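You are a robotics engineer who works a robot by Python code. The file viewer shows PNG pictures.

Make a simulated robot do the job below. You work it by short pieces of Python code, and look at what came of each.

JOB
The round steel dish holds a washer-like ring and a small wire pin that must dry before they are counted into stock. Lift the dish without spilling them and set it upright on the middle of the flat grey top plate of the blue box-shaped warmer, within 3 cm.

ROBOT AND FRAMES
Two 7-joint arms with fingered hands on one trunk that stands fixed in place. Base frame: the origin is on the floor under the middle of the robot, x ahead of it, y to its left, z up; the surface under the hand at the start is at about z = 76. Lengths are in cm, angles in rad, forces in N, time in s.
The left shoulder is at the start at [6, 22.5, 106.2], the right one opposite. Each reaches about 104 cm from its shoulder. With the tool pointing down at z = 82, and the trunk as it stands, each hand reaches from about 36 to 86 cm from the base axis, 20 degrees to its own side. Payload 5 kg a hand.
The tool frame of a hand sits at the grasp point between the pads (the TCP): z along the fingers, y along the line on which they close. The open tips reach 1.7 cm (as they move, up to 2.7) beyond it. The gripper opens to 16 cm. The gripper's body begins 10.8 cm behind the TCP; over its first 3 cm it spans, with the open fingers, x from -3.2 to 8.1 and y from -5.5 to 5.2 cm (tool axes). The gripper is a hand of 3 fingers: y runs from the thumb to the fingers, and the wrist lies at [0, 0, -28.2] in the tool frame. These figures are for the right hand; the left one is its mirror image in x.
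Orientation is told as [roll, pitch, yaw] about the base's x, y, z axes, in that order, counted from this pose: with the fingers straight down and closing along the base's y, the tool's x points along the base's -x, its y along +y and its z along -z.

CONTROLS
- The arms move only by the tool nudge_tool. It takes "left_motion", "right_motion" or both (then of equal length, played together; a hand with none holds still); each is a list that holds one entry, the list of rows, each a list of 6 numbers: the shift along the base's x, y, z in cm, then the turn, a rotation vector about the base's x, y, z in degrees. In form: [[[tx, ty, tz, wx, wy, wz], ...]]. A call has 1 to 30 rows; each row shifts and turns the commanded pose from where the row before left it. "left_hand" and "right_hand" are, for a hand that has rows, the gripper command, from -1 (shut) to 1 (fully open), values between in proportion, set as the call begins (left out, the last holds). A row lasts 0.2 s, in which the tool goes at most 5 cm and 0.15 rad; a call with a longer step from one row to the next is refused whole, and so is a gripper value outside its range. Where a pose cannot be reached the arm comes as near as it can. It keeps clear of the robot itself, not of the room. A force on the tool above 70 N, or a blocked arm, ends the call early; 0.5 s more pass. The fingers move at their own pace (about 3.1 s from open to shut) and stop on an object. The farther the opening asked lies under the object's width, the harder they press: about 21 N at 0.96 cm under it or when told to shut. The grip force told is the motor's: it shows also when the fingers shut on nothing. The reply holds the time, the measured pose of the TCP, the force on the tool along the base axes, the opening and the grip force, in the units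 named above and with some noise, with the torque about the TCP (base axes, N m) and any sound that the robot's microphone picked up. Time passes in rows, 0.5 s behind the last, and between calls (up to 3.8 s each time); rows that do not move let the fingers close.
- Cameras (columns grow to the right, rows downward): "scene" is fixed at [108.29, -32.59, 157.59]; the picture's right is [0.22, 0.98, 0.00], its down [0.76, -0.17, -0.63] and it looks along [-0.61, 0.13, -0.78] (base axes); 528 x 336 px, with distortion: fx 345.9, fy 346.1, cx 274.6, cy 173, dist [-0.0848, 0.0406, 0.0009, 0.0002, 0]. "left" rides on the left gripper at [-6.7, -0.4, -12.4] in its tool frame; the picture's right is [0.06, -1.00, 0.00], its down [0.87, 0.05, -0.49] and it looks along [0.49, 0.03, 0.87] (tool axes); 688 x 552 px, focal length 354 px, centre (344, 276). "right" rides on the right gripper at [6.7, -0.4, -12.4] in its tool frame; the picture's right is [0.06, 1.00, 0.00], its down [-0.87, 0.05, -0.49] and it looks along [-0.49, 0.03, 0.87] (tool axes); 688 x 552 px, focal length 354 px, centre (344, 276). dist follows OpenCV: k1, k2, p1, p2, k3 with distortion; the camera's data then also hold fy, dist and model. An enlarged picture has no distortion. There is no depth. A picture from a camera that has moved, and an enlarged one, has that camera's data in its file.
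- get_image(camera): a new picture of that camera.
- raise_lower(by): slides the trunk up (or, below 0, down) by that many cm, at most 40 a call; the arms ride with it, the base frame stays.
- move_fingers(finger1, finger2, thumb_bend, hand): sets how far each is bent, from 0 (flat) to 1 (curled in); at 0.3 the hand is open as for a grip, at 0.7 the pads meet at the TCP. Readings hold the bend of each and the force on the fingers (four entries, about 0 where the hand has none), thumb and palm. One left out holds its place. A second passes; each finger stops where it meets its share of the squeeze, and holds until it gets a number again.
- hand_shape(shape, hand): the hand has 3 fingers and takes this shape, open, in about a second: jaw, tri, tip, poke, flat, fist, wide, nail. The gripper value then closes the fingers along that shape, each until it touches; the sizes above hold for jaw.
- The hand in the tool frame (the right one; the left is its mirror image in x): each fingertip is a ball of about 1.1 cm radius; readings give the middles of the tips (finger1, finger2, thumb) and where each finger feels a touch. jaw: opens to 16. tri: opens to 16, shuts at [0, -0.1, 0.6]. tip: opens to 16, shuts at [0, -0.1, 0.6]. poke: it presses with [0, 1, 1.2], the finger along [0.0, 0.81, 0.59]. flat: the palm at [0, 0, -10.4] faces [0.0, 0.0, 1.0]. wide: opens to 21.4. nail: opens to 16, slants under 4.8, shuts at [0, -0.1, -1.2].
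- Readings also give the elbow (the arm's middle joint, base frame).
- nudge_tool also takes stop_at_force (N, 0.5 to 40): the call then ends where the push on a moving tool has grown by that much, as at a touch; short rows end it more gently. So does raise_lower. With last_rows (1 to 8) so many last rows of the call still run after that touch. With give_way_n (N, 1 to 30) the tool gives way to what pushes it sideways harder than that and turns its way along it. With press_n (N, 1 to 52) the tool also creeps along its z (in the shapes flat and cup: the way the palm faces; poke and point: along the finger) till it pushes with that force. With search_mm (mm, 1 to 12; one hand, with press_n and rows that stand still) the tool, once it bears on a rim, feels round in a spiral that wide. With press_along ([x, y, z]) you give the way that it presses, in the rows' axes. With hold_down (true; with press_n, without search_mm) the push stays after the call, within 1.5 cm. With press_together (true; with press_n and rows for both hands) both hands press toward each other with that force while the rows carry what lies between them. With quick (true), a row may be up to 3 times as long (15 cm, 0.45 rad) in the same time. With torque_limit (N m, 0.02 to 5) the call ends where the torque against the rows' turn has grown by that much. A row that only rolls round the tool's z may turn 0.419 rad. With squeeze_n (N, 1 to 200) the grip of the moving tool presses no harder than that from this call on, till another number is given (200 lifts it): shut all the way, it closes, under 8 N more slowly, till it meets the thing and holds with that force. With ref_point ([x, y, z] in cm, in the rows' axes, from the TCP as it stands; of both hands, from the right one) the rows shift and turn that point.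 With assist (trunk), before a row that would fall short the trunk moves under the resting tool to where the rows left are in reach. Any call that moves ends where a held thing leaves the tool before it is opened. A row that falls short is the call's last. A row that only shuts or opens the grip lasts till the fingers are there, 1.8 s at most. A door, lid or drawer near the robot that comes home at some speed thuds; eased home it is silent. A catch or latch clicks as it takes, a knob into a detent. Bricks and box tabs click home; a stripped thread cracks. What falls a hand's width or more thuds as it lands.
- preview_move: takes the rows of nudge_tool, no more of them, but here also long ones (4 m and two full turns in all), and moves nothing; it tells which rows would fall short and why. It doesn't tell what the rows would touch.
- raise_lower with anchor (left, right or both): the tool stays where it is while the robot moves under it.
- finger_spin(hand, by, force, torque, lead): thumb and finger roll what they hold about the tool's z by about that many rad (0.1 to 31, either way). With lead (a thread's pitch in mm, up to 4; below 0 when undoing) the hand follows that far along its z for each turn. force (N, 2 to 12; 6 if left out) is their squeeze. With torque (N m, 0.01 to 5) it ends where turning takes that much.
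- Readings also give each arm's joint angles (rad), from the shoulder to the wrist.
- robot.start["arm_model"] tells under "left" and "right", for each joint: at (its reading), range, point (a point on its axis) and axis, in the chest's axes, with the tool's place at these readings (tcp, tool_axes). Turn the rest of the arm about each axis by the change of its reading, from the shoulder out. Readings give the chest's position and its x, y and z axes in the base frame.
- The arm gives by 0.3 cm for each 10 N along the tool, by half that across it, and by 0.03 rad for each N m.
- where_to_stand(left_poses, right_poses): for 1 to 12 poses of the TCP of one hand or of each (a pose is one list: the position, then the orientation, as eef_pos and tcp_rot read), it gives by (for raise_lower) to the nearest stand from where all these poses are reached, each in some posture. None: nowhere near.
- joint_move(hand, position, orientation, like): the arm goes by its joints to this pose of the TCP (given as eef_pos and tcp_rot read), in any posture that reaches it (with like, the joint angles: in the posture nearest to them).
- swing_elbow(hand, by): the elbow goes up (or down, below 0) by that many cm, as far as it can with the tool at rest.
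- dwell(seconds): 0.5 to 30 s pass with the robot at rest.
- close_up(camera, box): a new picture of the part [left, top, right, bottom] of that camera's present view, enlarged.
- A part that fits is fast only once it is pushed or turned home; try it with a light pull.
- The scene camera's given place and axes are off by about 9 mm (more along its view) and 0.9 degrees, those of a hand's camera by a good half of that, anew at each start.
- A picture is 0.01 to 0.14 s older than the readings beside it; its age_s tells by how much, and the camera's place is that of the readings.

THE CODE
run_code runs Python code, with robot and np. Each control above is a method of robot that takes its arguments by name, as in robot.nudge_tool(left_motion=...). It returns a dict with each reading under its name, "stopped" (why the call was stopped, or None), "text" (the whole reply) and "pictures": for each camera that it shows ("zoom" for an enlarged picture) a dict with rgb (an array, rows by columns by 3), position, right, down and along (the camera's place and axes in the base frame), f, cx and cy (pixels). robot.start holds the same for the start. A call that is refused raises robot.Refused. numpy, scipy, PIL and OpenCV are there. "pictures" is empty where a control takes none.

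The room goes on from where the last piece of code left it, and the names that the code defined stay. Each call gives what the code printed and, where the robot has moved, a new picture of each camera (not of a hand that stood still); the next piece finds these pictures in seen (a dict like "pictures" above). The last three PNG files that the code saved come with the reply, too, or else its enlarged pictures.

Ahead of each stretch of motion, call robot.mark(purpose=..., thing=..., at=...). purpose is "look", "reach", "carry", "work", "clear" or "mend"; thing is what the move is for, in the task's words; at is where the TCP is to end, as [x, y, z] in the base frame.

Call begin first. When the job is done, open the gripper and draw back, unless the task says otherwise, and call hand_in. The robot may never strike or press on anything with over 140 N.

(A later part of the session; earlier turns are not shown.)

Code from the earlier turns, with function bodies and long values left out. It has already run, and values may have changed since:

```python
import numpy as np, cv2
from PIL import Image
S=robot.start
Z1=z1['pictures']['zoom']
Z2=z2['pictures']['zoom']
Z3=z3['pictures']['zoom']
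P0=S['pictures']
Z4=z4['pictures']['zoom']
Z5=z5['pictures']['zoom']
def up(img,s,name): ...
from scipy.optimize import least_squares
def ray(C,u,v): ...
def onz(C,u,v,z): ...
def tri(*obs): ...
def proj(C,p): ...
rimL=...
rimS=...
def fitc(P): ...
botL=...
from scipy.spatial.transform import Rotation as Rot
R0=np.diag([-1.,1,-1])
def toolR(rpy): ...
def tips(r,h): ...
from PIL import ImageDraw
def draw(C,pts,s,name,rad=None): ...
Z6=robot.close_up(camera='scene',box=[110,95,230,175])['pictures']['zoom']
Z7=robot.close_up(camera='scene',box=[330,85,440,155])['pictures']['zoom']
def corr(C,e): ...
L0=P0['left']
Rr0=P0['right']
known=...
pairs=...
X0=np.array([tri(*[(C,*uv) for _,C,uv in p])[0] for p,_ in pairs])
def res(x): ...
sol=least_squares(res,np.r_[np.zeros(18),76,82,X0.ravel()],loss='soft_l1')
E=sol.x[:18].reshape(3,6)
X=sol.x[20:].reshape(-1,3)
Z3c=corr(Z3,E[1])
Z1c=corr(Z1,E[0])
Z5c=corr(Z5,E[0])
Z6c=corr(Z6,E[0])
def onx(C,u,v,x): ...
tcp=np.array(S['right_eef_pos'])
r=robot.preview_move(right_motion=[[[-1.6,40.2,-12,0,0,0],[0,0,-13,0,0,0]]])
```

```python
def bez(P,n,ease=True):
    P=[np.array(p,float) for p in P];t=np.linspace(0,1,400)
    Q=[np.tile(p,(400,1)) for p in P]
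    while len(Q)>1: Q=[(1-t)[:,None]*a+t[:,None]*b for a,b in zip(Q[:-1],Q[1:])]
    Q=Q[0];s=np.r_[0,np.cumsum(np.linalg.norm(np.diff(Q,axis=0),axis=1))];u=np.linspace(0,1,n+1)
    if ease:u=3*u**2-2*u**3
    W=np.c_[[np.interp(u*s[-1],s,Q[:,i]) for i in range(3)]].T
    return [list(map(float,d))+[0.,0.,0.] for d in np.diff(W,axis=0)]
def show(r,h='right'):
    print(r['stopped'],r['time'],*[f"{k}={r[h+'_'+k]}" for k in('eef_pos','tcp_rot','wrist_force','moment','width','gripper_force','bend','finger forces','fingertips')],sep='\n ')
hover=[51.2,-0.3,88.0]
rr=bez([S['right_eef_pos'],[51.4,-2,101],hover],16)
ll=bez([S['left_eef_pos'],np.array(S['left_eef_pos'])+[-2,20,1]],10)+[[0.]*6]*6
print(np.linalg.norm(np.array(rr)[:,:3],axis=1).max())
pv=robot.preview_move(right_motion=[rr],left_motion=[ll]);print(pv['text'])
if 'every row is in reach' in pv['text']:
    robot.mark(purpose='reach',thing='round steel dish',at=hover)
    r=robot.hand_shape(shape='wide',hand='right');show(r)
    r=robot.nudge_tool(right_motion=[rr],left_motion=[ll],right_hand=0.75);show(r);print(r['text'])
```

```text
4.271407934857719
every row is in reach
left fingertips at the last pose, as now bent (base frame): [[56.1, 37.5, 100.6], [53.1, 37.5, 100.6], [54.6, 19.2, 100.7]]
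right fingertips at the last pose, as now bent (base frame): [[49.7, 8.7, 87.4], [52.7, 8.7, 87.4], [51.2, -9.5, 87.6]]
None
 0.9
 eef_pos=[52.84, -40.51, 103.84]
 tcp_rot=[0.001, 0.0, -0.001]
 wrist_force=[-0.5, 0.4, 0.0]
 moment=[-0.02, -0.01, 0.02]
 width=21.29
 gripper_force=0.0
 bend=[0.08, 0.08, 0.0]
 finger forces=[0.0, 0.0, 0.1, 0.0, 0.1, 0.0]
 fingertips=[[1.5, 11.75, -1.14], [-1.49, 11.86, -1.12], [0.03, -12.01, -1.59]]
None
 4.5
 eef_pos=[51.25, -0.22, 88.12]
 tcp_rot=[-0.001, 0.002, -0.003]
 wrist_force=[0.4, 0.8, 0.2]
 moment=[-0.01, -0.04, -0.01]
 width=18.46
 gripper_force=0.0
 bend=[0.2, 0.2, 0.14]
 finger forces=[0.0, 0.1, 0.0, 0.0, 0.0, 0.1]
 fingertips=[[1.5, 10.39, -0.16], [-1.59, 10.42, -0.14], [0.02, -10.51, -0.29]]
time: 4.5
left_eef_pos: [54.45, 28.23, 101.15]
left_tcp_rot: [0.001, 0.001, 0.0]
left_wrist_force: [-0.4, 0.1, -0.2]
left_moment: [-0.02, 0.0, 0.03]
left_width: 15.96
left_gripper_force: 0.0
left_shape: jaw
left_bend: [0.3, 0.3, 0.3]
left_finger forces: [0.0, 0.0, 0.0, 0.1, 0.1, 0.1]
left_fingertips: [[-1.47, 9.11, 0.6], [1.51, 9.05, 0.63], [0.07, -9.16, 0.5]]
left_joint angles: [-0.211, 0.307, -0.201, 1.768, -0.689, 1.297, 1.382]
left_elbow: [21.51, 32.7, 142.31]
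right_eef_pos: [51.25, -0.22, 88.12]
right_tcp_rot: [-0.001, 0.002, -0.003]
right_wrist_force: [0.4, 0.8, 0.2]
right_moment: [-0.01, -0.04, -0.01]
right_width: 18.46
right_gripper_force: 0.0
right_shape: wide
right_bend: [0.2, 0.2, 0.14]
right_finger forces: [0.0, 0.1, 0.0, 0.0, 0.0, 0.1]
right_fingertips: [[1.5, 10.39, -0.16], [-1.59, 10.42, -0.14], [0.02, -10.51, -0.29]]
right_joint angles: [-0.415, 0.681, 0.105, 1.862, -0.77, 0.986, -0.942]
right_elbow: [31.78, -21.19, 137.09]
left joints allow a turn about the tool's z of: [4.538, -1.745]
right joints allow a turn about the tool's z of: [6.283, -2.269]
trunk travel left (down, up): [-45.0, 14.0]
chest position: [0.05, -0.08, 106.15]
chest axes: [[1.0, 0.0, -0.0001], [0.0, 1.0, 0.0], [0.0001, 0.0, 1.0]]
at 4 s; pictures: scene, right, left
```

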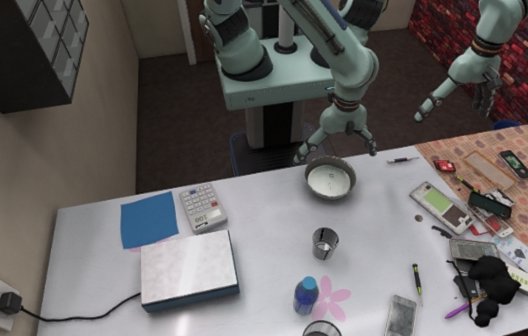

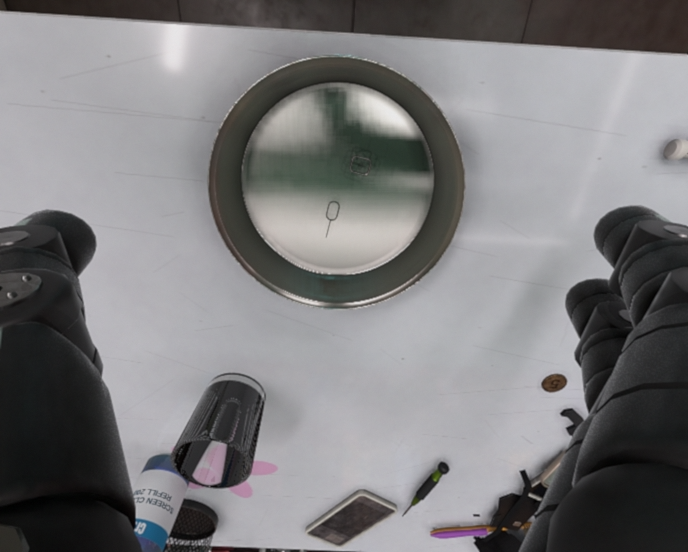

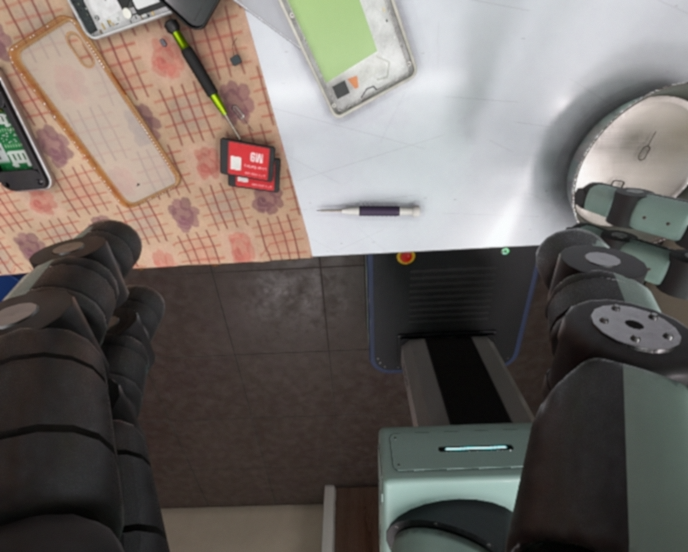

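```python
r1=r;R1=seen['right'];L1=seen['left']
Z8=robot.close_up(camera='right',box=[170,45,505,315])['pictures']['zoom']
Z9=robot.close_up(camera='left',box=[540,70,688,250])['pictures']['zoom']
draw(R1,tips(r1,'right'),1.5,'a.png',1.1);up(Z8['rgb'],1.6,'b.png');up(Z9['rgb'],1.6,'c.png')
print(R1['position'],proj(R1,tips(r1,'right'))*1.5)
```

```text
[ 44.58  -0.73 100.65] [[928.77566722 376.31221887]
 [881.22501957 473.8415668 ]
 [111.92842774 383.89763416]]
at 4 s; pictures: a.png, b.png, c.png
```

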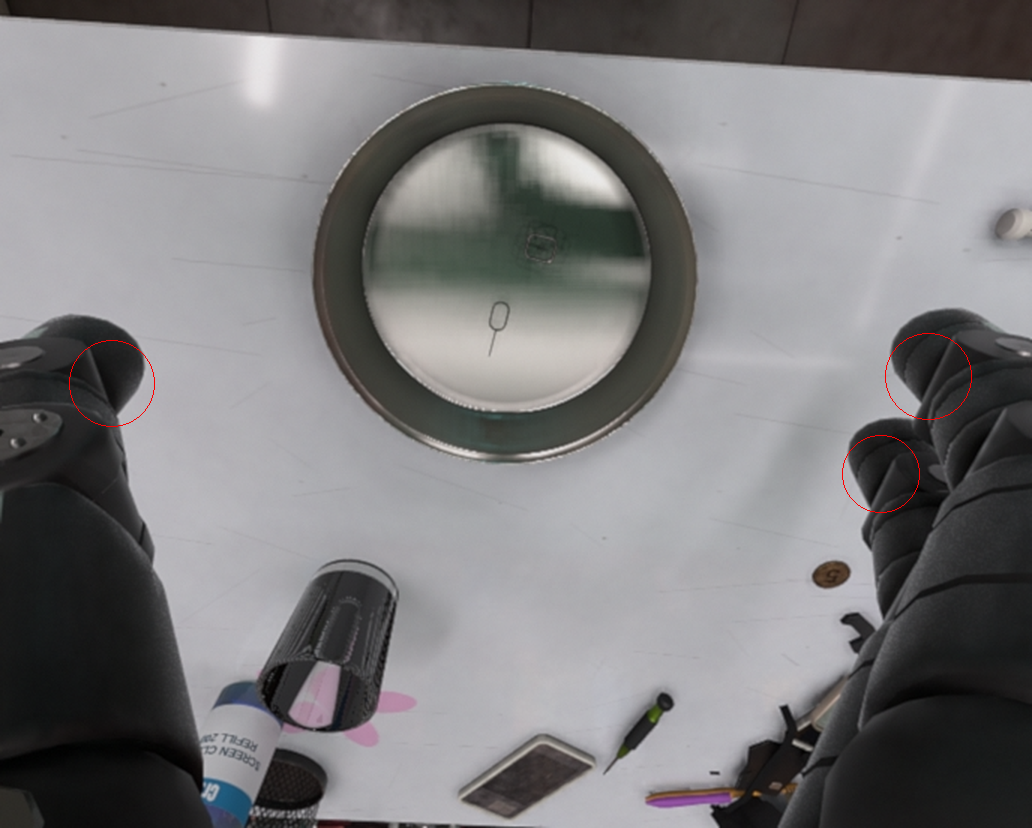

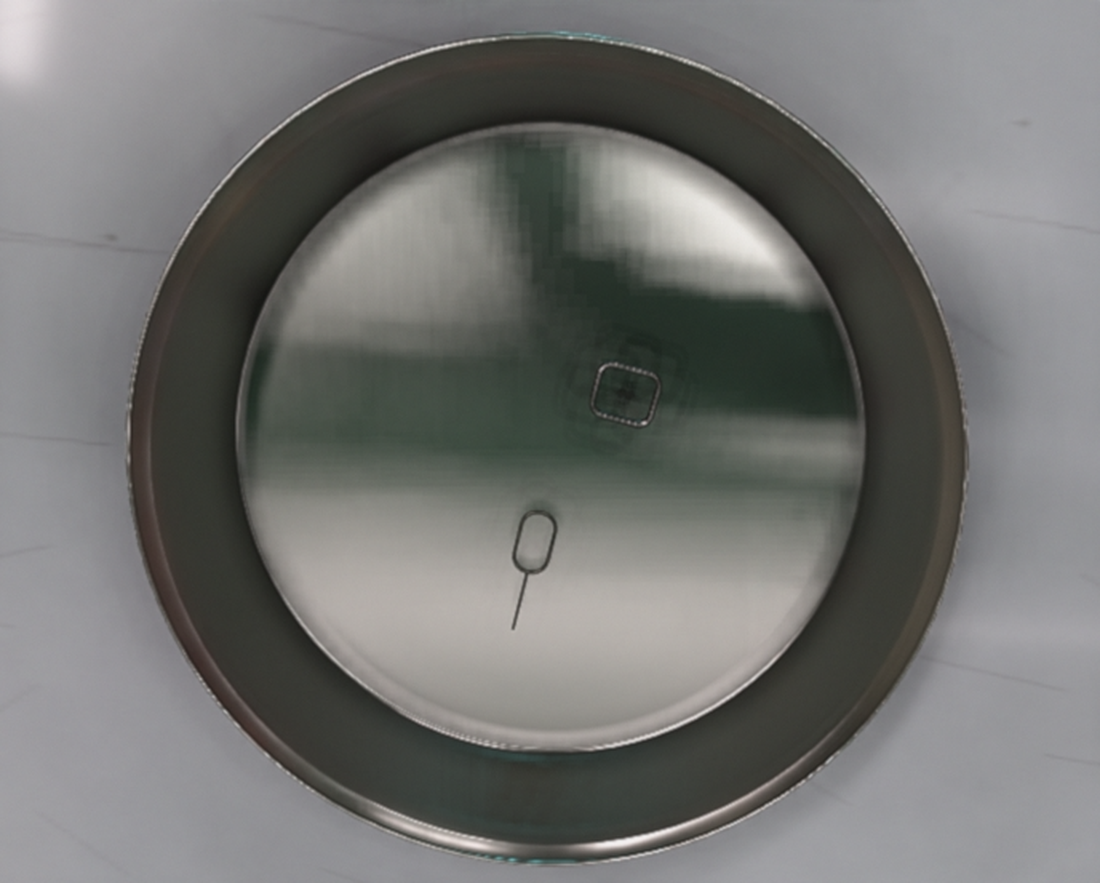

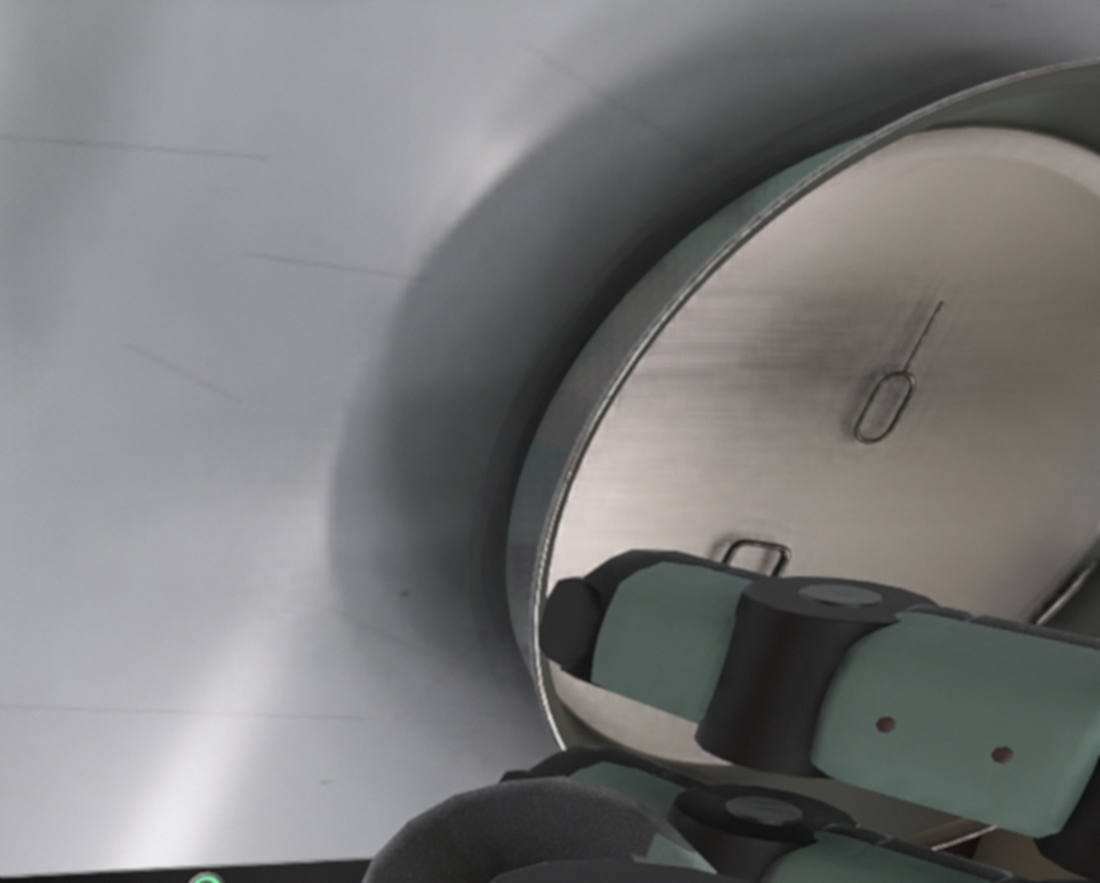

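```python
rimR=[(540,33),(680,57),(800,120),(900,230),(955,360),(967,460),(935,610),(860,730),(740,820),(560,863),(400,835),(270,760),(170,630),(128,450),(150,320),(215,195),(320,100),(430,50)]
rimR=[(u/1.6,v/1.6) for u,v in rimR]
rimL1=[(1095,60),(1000,81),(900,120),(800,183),(700,272),(620,375),(570,465),(540,560),(533,640),(548,720)]
rimL1=[(u/1.6,v/1.6) for u,v in rimL1]
pairs2=[(list(o),h) for o,h in pairs]
pairs2[0][0].append((2,Z8,(626/1.6,395/1.6)))
pairs2[1][0].extend([(2,Z8,(535/1.6,541/1.6)),(1,Z9,(884/1.6,407/1.6))])
pairs2[2][0].extend([(2,Z8,(513/1.6,629/1.6)),(1,Z9,(941/1.6,302/1.6))])
pairs2[3][0].append((2,R1,(831/1.5,574/1.5)))
pairs2[5][0].append((1,L1,(313,256)))
known2=[(0,)+k for k in known]+[(2,R1,tips(r1,'right')[0],(936/1.5,352/1.5)),(2,R1,tips(r1,'right')[1],(887/1.5,456/1.5)),
  (1,L0,tips(S,'left')[0],(168/1.5,369/1.5)),(1,L0,tips(S,'left')[1],(210/1.5,462/1.5))]
rims=[(1,Z3,rimL),(0,Z1,rimS),(2,Z8,rimR),(1,Z9,rimL1)]
def res2(x):
    E=x[:18].reshape(3,6);zt,zp=x[18:20];c=x[20:24];X=x[24:].reshape(-1,3);r=[]
    r+=list(E[0]/.9)+list(E[1]/[.4,.4,.4,.4,.4,.4])+list(E[2]/[.4,.4,.4,.4,.4,.4])
    r.append((zt-76)/0.7)
    for i,C,p,uv in known2:
        r+=list((proj(corr(C,E[i]),p)[0]-uv)/C['f']/(0.002 if i==0 else 0.006))
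    for (obs,h),p in zip(pairs2,X):
        for i,C,uv in obs:
            r+=list((proj(corr(C,E[i]),p)[0]-uv)/C['f']/(0.003 if h!='free' else 0.01))
        if h is None:r.append((p[2]-zp)/0.05)
        elif h!='free':r.append((p[2]-zt-h)/0.15)
    for i,C,pp in rims:
        D=corr(C,E[i])
        r+=[(np.linalg.norm(onz(D,*p,c[2])[:2]-c[:2])-c[3])/0.15 for p in pp]
    return np.array(r)
sol2=least_squares(res2,np.r_[E.ravel(),76.4,82.5,51.2,-.3,80,7.5,X.ravel()],loss='soft_l1')
E2=sol2.x[:18].reshape(3,6);print(E2.round(2),'table,plate',sol2.x[18:20],'rim',sol2.x[20:24]);X2=sol2.x[24:].reshape(-1,3);print(X2.round(2));print(res2(sol2.x).round(1))
print('plate centre',X2[11:15].mean(0))
for i,C,pp in rims: print(fitc([onz(corr(C,E2[i]),*p,sol2.x[22]) for p in pp]))
```

```text
[[-0.33  0.34  0.75  0.92 -0.15 -1.22]
 [ 0.24 -0.24  0.27  0.21  0.06  0.29]
 [ 0.46  0.13 -0.02 -0.   -0.28 -0.5 ]] table,plate [76.92331988 82.60391011] rim [51.7744736  -0.70265843 80.28201024  7.49314624]
[[ 50.05   0.67  77.37]
 [ 53.12  -1.02  77.39]
 [ 55.09  -1.41  77.43]
 [ 69.02  20.16  76.87]
 [ 48.45  20.18  77.32]
 [ 43.43  32.38  76.81]
 [ 58.53 -45.11  77.01]
 [ 60.12 -59.44  77.  ]
 [ 64.65 -52.73  82.6 ]
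 [ 77.31 -52.79  82.61]
 [ 77.43 -33.09  82.61]
 [ 63.82 -53.5   82.6 ]
 [ 63.81 -32.28  82.6 ]
 [ 78.4  -32.23  82.61]
 [ 78.2  -53.62  82.6 ]
 [ 84.6  -18.13  90.77]]
[-0.4  0.4  0.8  1.  -0.2 -1.4  0.6 -0.6  0.7  0.5  0.1  0.7  1.1  0.3
 -0.  -0.  -0.7 -1.3  1.3 -0.3  0.4  0.1  0.5  0.3 -0.4  0.3 -0.3 -0.3
 -0.8 -0.   0.6  0.1 -0.2  0.4  0.4 -0.2 -0.5 -0.3  0.6 -0.4 -0.6 -0.1
 -0.4  1.  -0.3  0.4 -0.1 -0.2 -0.3 -0.2 -0.5 -0.3  1.8 -0.3  0.4 -0.1
 -0.2 -0.1 -0.6 -0.2 -0.5  2.1  0.  -1.3  0.1  0.1 -0.   0.7 -1.3 -0.
 -0.4  0.  -0.1 -0.   0.5 -0.6 -0.8  0.4  1.3 -0.3 -0.8 -0.5 -1.8  0.1
  0.4 -0.4  0.3 -1.6 -0.2  0.4 -0.5  0.1 -0.3 -0.1  0.2 -0.1 -0.1  0.3
  0.1 -0.2  0.1  0.7  0.6 -0.2 -0.6  0.2  0.1 -0.6 -0.1  0.3 -0.1 -0.5
 -0.8  0.1  0.3 -0.1  0.7  0.1 -0.3 -0.2  0.1 -0.1 -0.2  0.1  0.1 -0.1
  0.1 -0.1 -0.1  0.   0.2 -0.   0.  -0.   0.2 -0.2 -1.  -1.  -0.6 -0.1
  0.3 -0.3 -0.2 -0.1  0.2 -0.3 -0.6 -0.2  0.3  0.3  0.8  0.1  0.  -0.6
 -0.8  0.1  0.7  0.  -0.2 -0.6  0.1  0.3  0.3  0.2  0.1 -0.1 -0.3 -0.2
 -0.3 -0.   0.1  0.   0.1  0.5  0.4  0.1 -0.1  0.1  0.1  0.2  0.1  0.1
  0.4  0.2  0.1 -0.2  0.   0.1  0.2  0.2]
plate centre [ 71.05946571 -42.90846044  82.60122128]
(array([51.8 , -0.69]), np.float64(7.46), np.float64(0.052))
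(array([51.74, -0.69]), np.float64(7.5), np.float64(0.064))
(array([51.78, -0.73]), np.float64(7.5), np.float64(0.024))
(array([51.76, -0.74]), np.float64(7.55), np.float64(0.017))
at 4 s; pictures: none, as the robot has not moved
```

```python
g=[51.7,-0.6,79.5]
robot.mark(purpose='reach',thing='round steel dish',at=g)
p=np.array(hover)
r=robot.nudge_tool(right_motion=[bez([p,[g[0],g[1],85],g],7)],right_hand=0.66);show(r);r2=r
Za=robot.close_up(camera='scene',box=[280,130,390,215])['pictures']['zoom']
Zb=robot.close_up(camera='left',box=[500,70,688,250])['pictures']['zoom']
```

```text
None
 6.2
 eef_pos=[51.85, -0.63, 79.65]
 tcp_rot=[0.001, 0.002, -0.001]
 wrist_force=[0.2, -0.3, -0.4]
 moment=[-0.01, -0.01, 0.01]
 width=18.0
 gripper_force=0.0
 bend=[0.23, 0.23, 0.22]
 finger forces=[0.0, 0.0, 0.0, 0.1, 0.0, 0.0]
 fingertips=[[1.5, 10.03, 0.09], [-1.53, 9.95, 0.04], [0.04, -10.0, 0.0]]
at 6 s; pictures: scene, right, 020_zoom.png, 021_zoom.png
```

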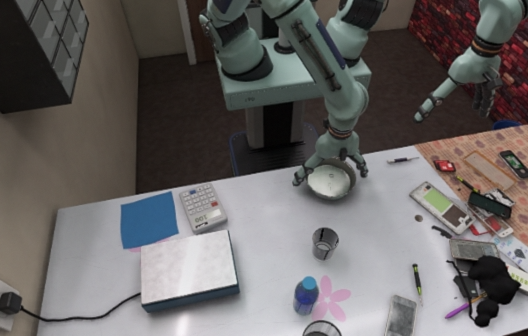

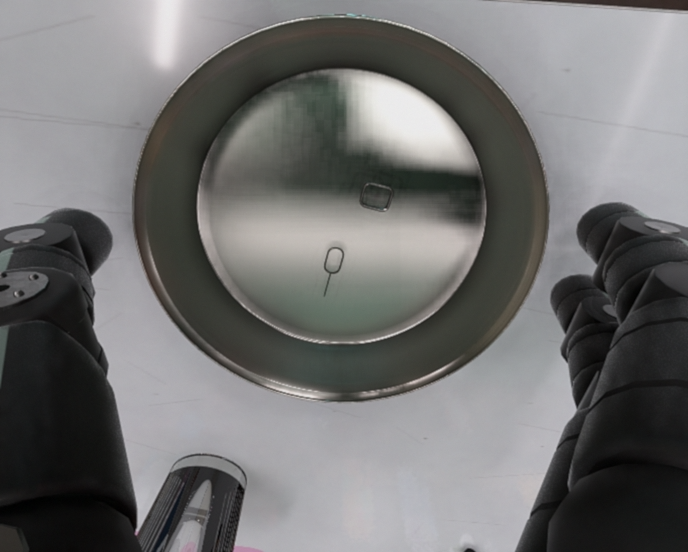

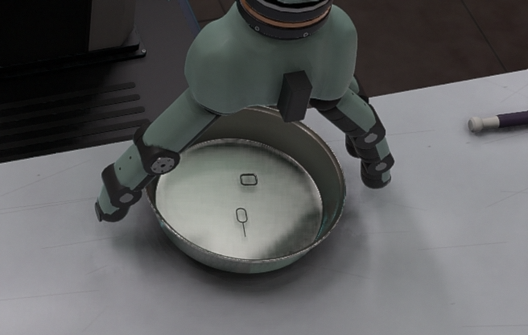

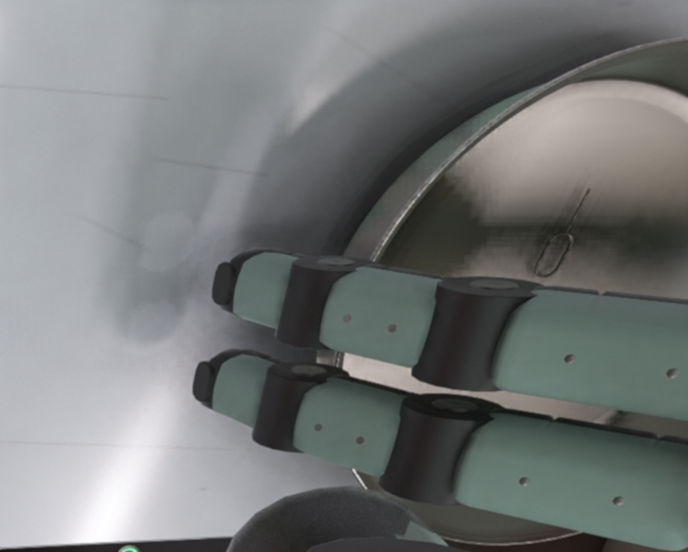

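```python
R2=seen['right']
rimR2=[(340,14),(410,24),(470,55),(520,110),(545,170),(549,220),(530,290),(480,355),(410,392),(335,402),(260,386),(190,340),(147,275),(133,205),(148,135),(190,72),(260,27)]
for z in (79,79.5,80,80.5,81):
    print(z,fitc([onz(corr(R2,E2[2]),*p,z) for p in rimR2]),fitc([onz(corr(Z8,E2[2]),*p,z) for p in rimR]))
print(tri((corr(R2,E2[2]),334,260),(corr(Z8,E2[2]),535/1.6,541/1.6)))
print(tri((corr(Z3,E2[1]),540/1.6,386/1.6),(corr(Z9,E2[1]),884/1.6,407/1.6)))
print(tips(r2,'right'))
draw(corr(Za,E2[0]),tips(r2,'right'),2,'a.png',1.1)
draw(corr(R2,E2[2]),tips(r2,'right'),1.5,'b.png',1.1)
```

```text
79 (array([52.37, -0.51]), np.float64(8.39), np.float64(0.044)) (array([52.2 , -0.74]), np.float64(7.98), np.float64(0.025))
79.5 (array([52.11, -0.52]), np.float64(8.07), np.float64(0.042)) (array([52.03, -0.74]), np.float64(7.79), np.float64(0.024))
80 (array([51.85, -0.53]), np.float64(7.75), np.float64(0.041)) (array([51.87, -0.73]), np.float64(7.61), np.float64(0.024))
80.5 (array([51.59, -0.54]), np.float64(7.43), np.float64(0.039)) (array([51.7 , -0.73]), np.float64(7.42), np.float64(0.023))
81 (array([51.33, -0.55]), np.float64(7.11), np.float64(0.037)) (array([51.54, -0.73]), np.float64(7.24), np.float64(0.023))
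(array([53.19, -0.92, 77.22]), [0.08, 0.08])
(array([53.12, -1.02, 77.46]), [0.01, 0.01])
[[ 50.35987389   9.40158013  79.5730302 ]
 [ 53.38988611   9.31850011  79.61689008]
 [ 51.79998011 -10.62994998  79.64008002]]
at 6 s; pictures: a.png, b.png
```

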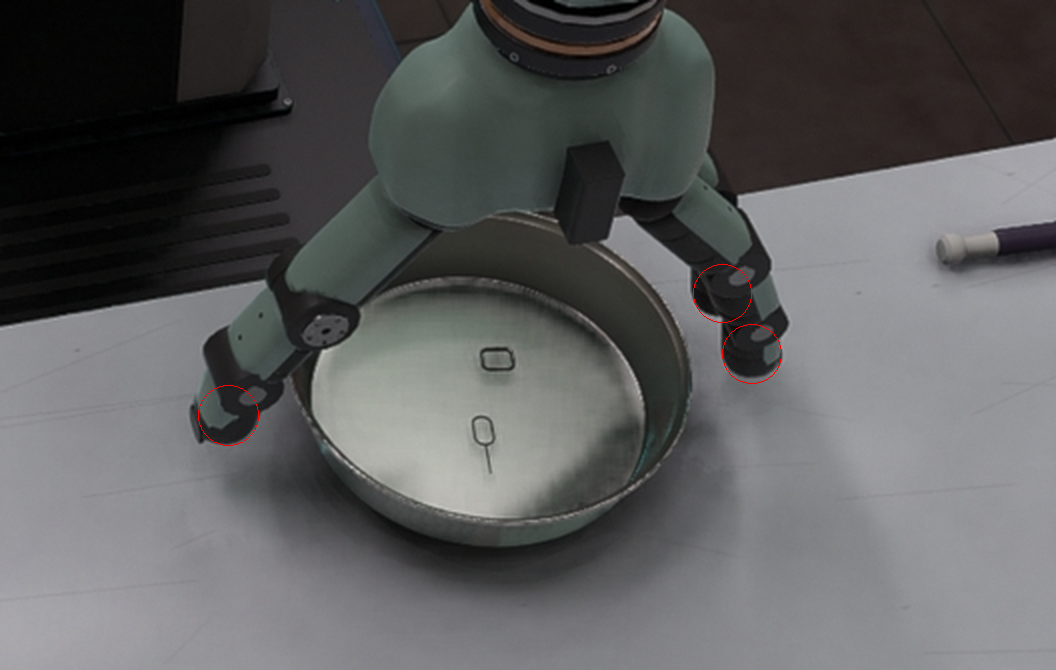

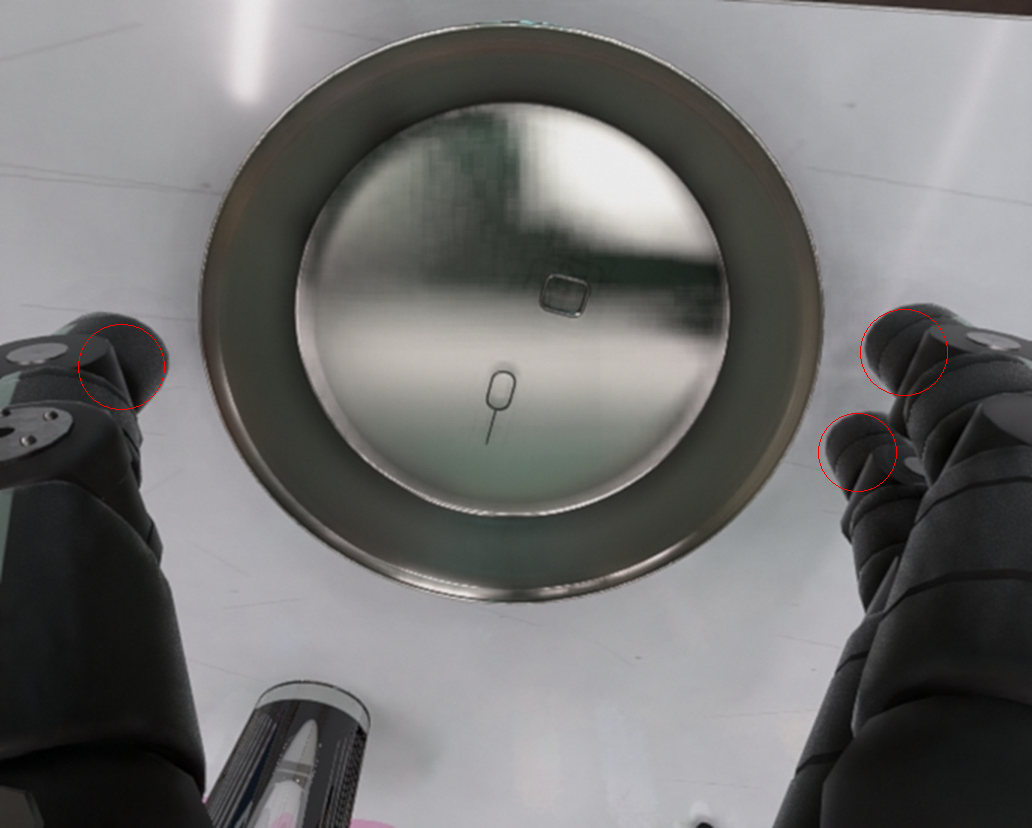

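```python
robot.mark(purpose='reach',thing='round steel dish',at=g)
r=robot.nudge_tool(right_motion=[[[0,0,0,0,0,0]]],right_hand=-1,squeeze_n=12);show(r);print(r['text']);r3=r
Za=robot.close_up(camera='scene',box=[280,130,390,215])['pictures']['zoom']
Zb=robot.close_up(camera='left',box=[500,70,688,250])['pictures']['zoom']
```

```text
None
 8.5
 eef_pos=[51.81, -0.62, 79.67]
 tcp_rot=[-0.001, 0.0, -0.003]
 wrist_force=[0.4, 0.1, -0.5]
 moment=[-0.05, -0.04, -0.01]
 width=13.84
 gripper_force=12.3
 bend=[0.36, 0.36, 0.34]
 finger forces=[6.6, 7.5, 0.0, 0.0, 13.6, 0.0]
 fingertips=[[1.48, 7.79, 0.61], [-1.48, 7.83, 0.61], [0.01, -8.39, 0.48]]
time: 8.5
left_eef_pos: [54.46, 28.24, 101.14]
left_tcp_rot: [0.001, 0.001, 0.0]
left_wrist_force: [0.0, 0.0, -0.8]
left_mean force: [-0.11, 0.08, -0.01]
left_moment: [-0.01, 0.01, 0.04]
left_width: 15.96
left_gripper_force: 0.0
left_shape: jaw
left_bend: [0.3, 0.3, 0.3]
left_finger forces: [0.1, 0.0, 0.0, 0.0, 0.1, 0.1]
left_fingertips: [[-1.47, 9.11, 0.6], [1.51, 9.05, 0.63], [0.07, -9.16, 0.5]]
left_joint angles: [-0.211, 0.307, -0.201, 1.768, -0.689, 1.297, 1.382]
left_elbow: [21.51, 32.7, 142.31]
right_eef_pos: [51.81, -0.62, 79.67]
right_tcp_rot: [-0.001, 0.0, -0.003]
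right_wrist_force: [0.4, 0.1, -0.5]
right_mean force: [-0.06, -0.04, 0.0]
right_moment: [-0.05, -0.04, -0.01]
right_width: 13.84
right_gripper_force: 12.3
right_shape: wide
right_bend: [0.36, 0.36, 0.34]
right_finger forces: [6.6, 7.5, 0.0, 0.0, 13.6, 0.0]
right_fingertips: [[1.48, 7.79, 0.61], [-1.48, 7.83, 0.61], [0.01, -8.39, 0.48]]
right_touch: [[1.32, 7.23, -0.66], [-1.38, 7.16, -0.57], [-0.24, -7.45, -0.48]]
right_joint angles: [-0.393, 0.822, 0.054, 1.888, -0.799, 0.784, -0.827]
right_elbow: [35.53, -19.09, 133.44]
right joints allow a turn about the tool's z of: [5.934, -2.443]
trunk travel left (down, up): [-45.0, 14.0]
chest position: [0.06, -0.07, 106.15]
chest axes: [[1.0, 0.0, -0.0002], [0.0, 1.0, -0.0001], [0.0002, 0.0001, 1.0]]
at 9 s; pictures: scene, right, 024_zoom.png, 025_zoom.png
```

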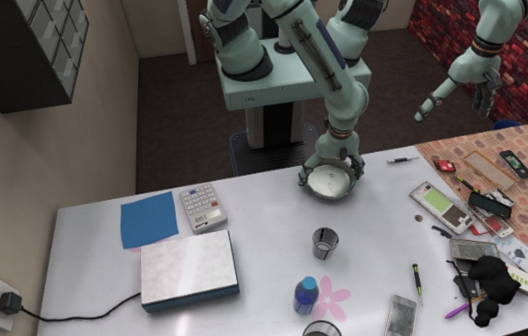

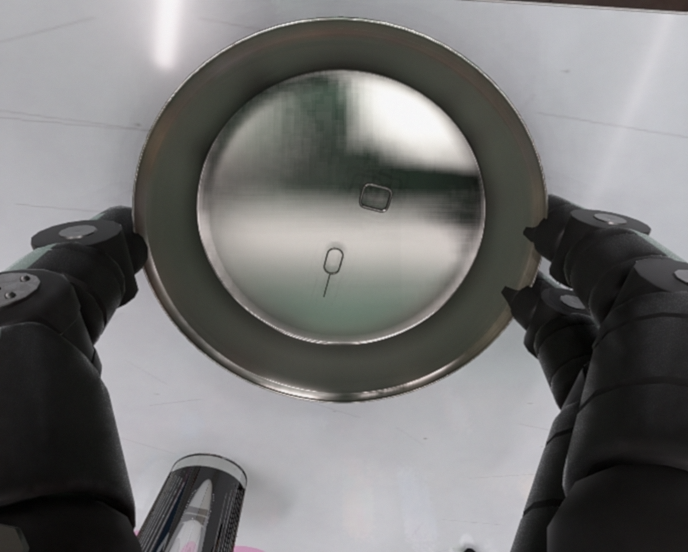

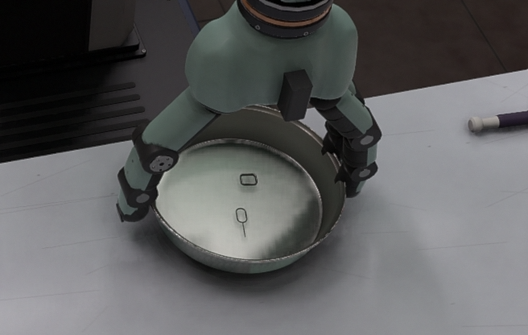

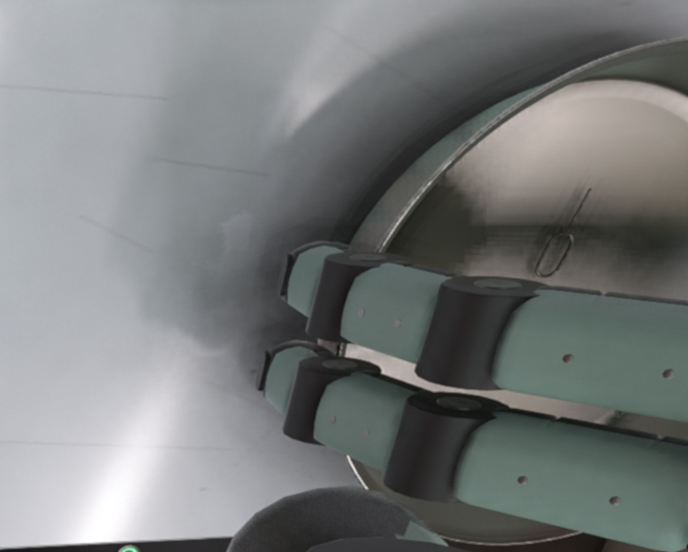

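```python
up1=[51.7,-0.6,85.5]
robot.mark(purpose='carry',thing='round steel dish',at=up1)
r=robot.nudge_tool(right_motion=[bez([g,up1],6)]);show(r);r4=r;print(r['right_touch'])
Za=robot.close_up(camera='scene',box=[280,115,390,205])['pictures']['zoom']
```

```text
None
 10.1
 eef_pos=[51.84, -0.68, 85.66]
 tcp_rot=[0.001, 0.0, -0.001]
 wrist_force=[-0.5, 0.4, -2.7]
 moment=[-0.03, 0.05, -0.01]
 width=13.54
 gripper_force=12.1
 bend=[0.37, 0.37, 0.35]
 finger forces=[4.5, 6.7, 0.0, 0.1, 11.0, 0.0]
 fingertips=[[1.57, 7.61, 0.69], [-1.55, 7.65, 0.6], [0.07, -8.3, 0.59]]
[[1.3, 7.0, -0.76], [-1.34, 7.14, -0.86], [-0.15, -7.41, 0.42]]
at 10 s; pictures: scene, right, 028_zoom.png
```

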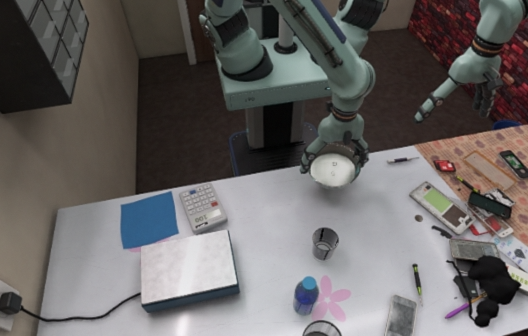

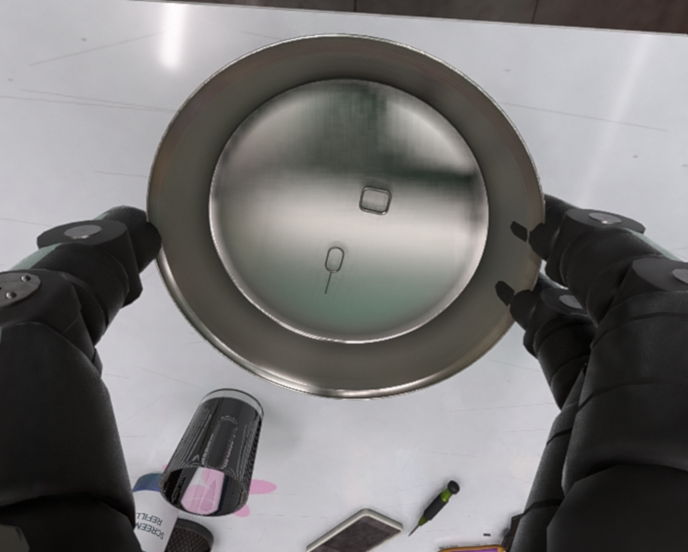

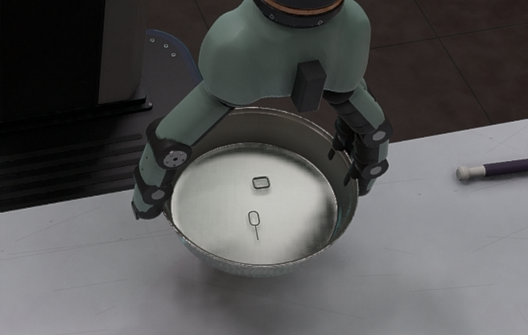

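```python
R4=seen['right']
print(r4['text'])
Zc=robot.close_up(camera='right',box=[20,150,220,310])['pictures']['zoom']
Zd=robot.close_up(camera='scene',box=[295,135,370,195])['pictures']['zoom']
Ze=robot.close_up(camera='left',box=[488,70,688,260])['pictures']['zoom']
up(Zd['rgb'],2,'a.png');up(Zc['rgb'],1.3,'b.png');up(R4['rgb'],2,'c.png')
```

```text
time: 10.1
left_eef_pos: [54.51, 28.34, 101.11]
left_tcp_rot: [0.001, 0.001, 0.0]
left_wrist_force: [-0.1, -0.9, 0.0]
left_moment: [0.0, 0.02, 0.01]
left_width: 15.96
left_gripper_force: 0.0
left_shape: jaw
left_bend: [0.3, 0.3, 0.3]
left_finger forces: [0.0, 0.1, 0.0, 0.0, 0.0, 0.0]
left_fingertips: [[-1.47, 9.11, 0.6], [1.51, 9.05, 0.63], [0.07, -9.16, 0.5]]
left_joint angles: [-0.211, 0.309, -0.201, 1.766, -0.689, 1.299, 1.379]
left_elbow: [21.7, 32.69, 142.0]
right_eef_pos: [51.84, -0.68, 85.66]
right_tcp_rot: [0.001, 0.0, -0.001]
right_wrist_force: [-0.5, 0.4, -2.7]
right_moment: [-0.03, 0.05, -0.01]
right_width: 13.54
right_gripper_force: 12.1
right_shape: wide
right_bend: [0.37, 0.37, 0.35]
right_finger forces: [4.5, 6.7, 0.0, 0.1, 11.0, 0.0]
right_fingertips: [[1.57, 7.61, 0.69], [-1.55, 7.65, 0.6], [0.07, -8.3, 0.59]]
right_touch: [[1.3, 7.0, -0.76], [-1.34, 7.14, -0.86], [-0.15, -7.41, 0.42]]
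right_joint angles: [-0.398, 0.721, 0.093, 1.866, -0.777, 0.929, -0.923]
right_elbow: [32.95, -20.9, 136.16]
right joints allow a turn about the tool's z of: [6.109, -2.269]
trunk travel left (down, up): [-45.0, 14.0]
chest position: [0.06, -0.07, 106.15]
chest axes: [[1.0, 0.0, -0.0002], [0.0, 1.0, -0.0001], [0.0002, 0.0001, 1.0]]
at 10 s; pictures: a.png, b.png, c.png
```

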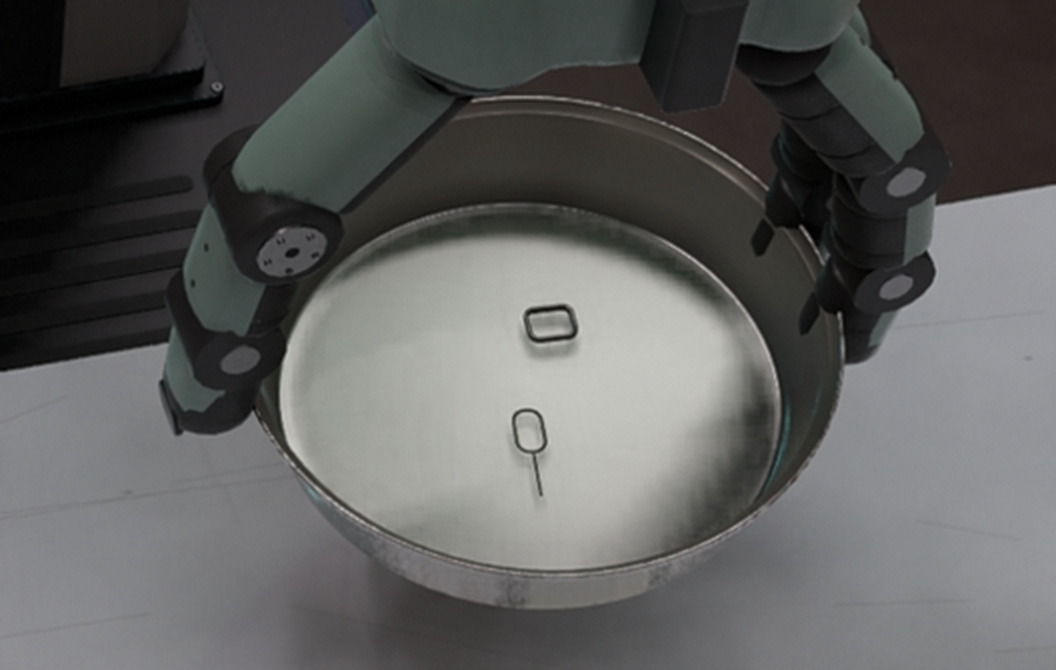

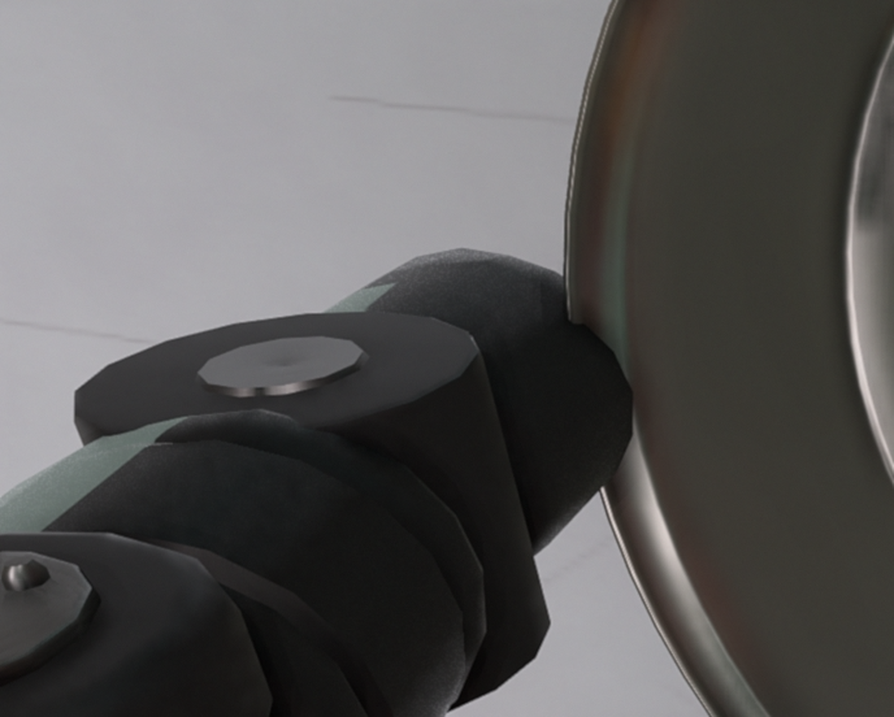

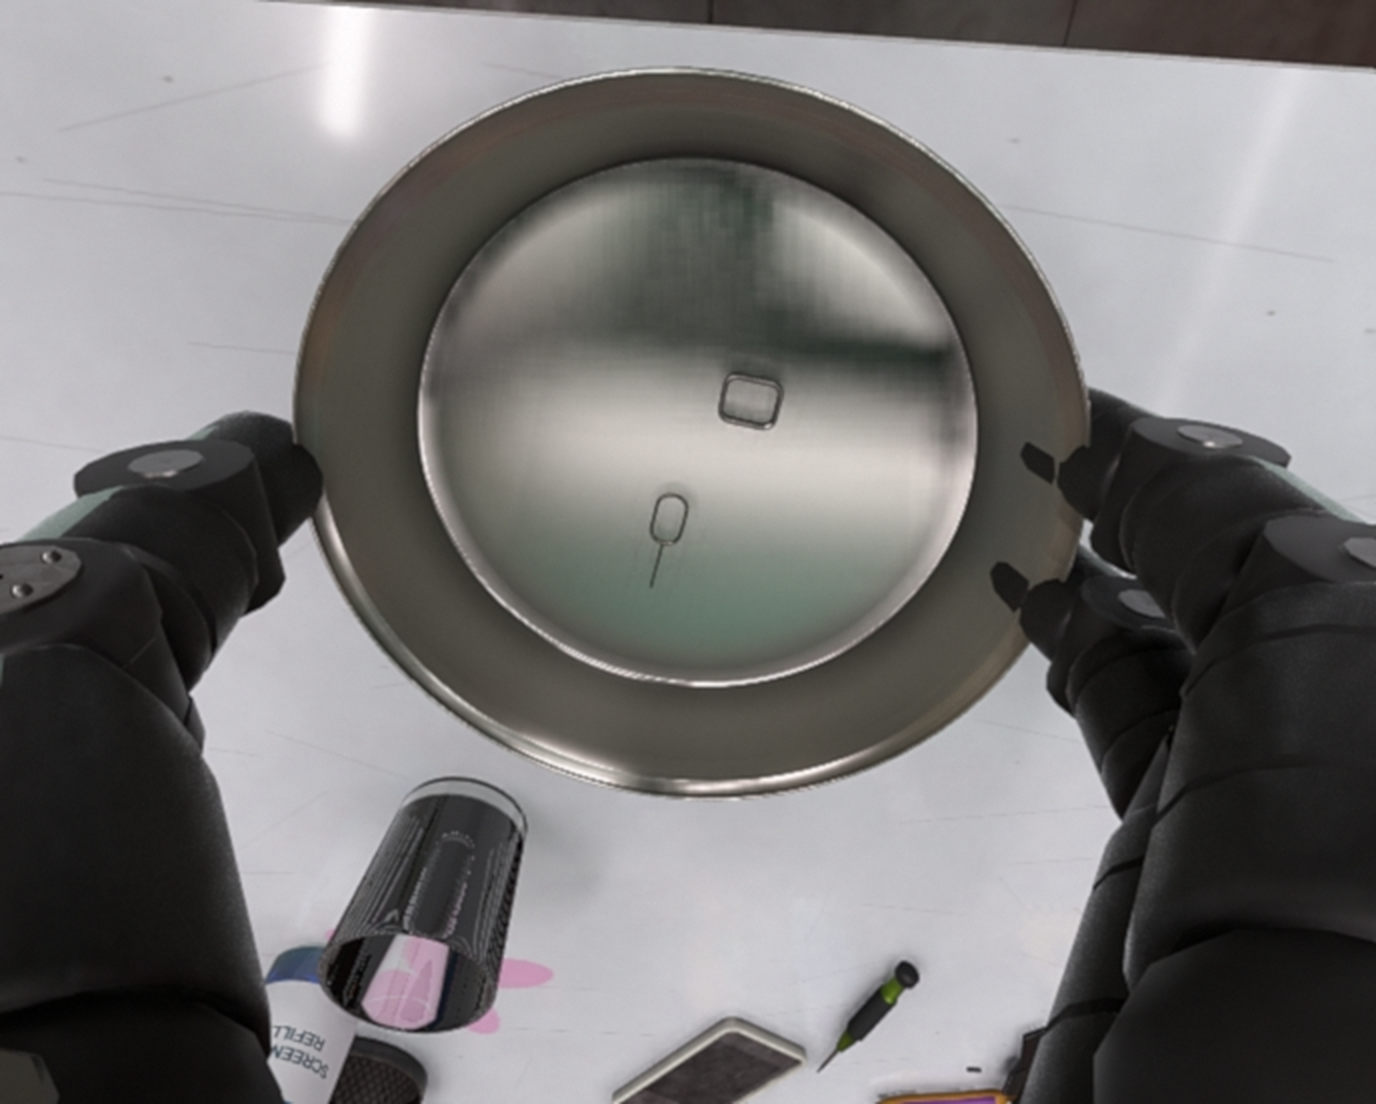

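```python
rimR4=[(680,68),(800,83),(920,138),(1020,235),(1075,340),(1088,400),(1000,680),(920,745),(820,787),(700,798),(590,783),(470,728),(380,645),(322,540),(295,410),(315,290),(370,202),(460,124),(570,80)]
rimR4=[(u/2,v/2) for u,v in rimR4]
rimD=[(520,96),(620,107),(700,141),(760,185),(843,370),(822,447),(760,511),(680,553),(570,574),(460,563),(370,527),(300,472),(262,420)]
rimD=[(u/2,v/2) for u,v in rimD]
def fit3(obs,x0,rad=7.45):
    def f(x):
        n=np.array([x[3],x[4],1.]);n/=np.linalg.norm(n);o=[]
        for C,pp in obs:
            for p in pp:
                a,d=ray(C,*p);q=a+d*((x[:3]-a)@n)/(d@n);o.append(np.linalg.norm(q-x[:3])-rad)
        return np.array(o)
    s=least_squares(f,x0);return s.x[:3].round(2),np.degrees(s.x[3:]).round(1),f(s.x).std().round(3)
print('before',fit3([(corr(R2,E2[2]),rimR2),(corr(Z1,E2[0]),rimS)],[51.7,-.6,80.5,0,0]))
print('before R',fit3([(corr(R2,E2[2]),rimR2)],[51.7,-.6,80.5,0,0]))
print('now',fit3([(corr(R4,E2[2]),rimR4),(corr(Zd,E2[0]),rimD)],[51.7,-.6,86,0,0]))
print('now R',fit3([(corr(R4,E2[2]),rimR4)],[51.7,-.6,86,0,0]))
print(tips(r4,'right'))
```

```text
before (array([51.7 , -0.7 , 80.36]), array([-0.1, -1.7]), np.float64(0.081))
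before R (array([51.54, -0.61, 80.41]), array([-1.2, -1. ]), np.float64(0.015))
now (array([52.27, -0.78, 85.99]), array([ 1.4, -5. ]), np.float64(0.072))
now R (array([52.13, -0.83, 86.04]), array([ 0.4, -5.8]), np.float64(0.032))
[[50.27761147  6.93225239 84.97761034]
 [53.39764982  6.96904235 85.0676503 ]
 [51.76170063 -8.9793317  85.0617003 ]]
at 10 s; pictures: none, as the robot has not moved
```

```python
A=robot.close_up(camera='right',box=[110,10,590,410])['pictures']['zoom']
r=robot.dwell(seconds=0.5);show(r);print(r['right_touch'],r.get('right_mean force'))
B=robot.close_up(camera='right',box=[110,10,590,410])['pictures']['zoom']
ga,gb=[cv2.cvtColor(c['rgb'],cv2.COLOR_RGB2GRAY) for c in (A,B)]
def shift(ga,gb,u,v,w=28):
    t=ga[v-w:v+w,u-w:u+w];m=cv2.matchTemplate(gb[v-w-12:v+w+12,u-w-12:u+w+12],t,cv2.TM_CCOEFF_NORMED);return np.array(cv2.minMaxLoc(m)[3])-12
for nm,(u,v) in dict(ring=(375,200),pin=(334,262)).items():
    p=ray(R4,u,v);q=proj(A,p[0]+15*p[1])[0].astype(int);print(nm,shift(ga,gb,*q))
Image.fromarray(np.dstack([ga,gb,gb])).resize((1376,1104)).save('a.png')
```

```text
None
 10.6
 eef_pos=[51.84, -0.69, 85.65]
 tcp_rot=[0.001, 0.0, -0.001]
 wrist_force=[0.1, 0.2, -3.0]
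 moment=[-0.01, 0.01, 0.01]
 width=13.54
 gripper_force=11.4
 bend=[0.37, 0.37, 0.35]
 finger forces=[4.5, 6.7, 0.0, 0.0, 11.0, 0.0]
 fingertips=[[1.57, 7.61, 0.69], [-1.55, 7.65, 0.6], [0.07, -8.3, 0.59]]
[[1.31, 6.97, -0.67], [-1.36, 7.22, -0.81], [-0.08, -7.36, 0.41]] [0.43, -0.24, -3.14]
ring [0 0]
pin [0 0]
at 11 s; pictures: scene, a.png
```

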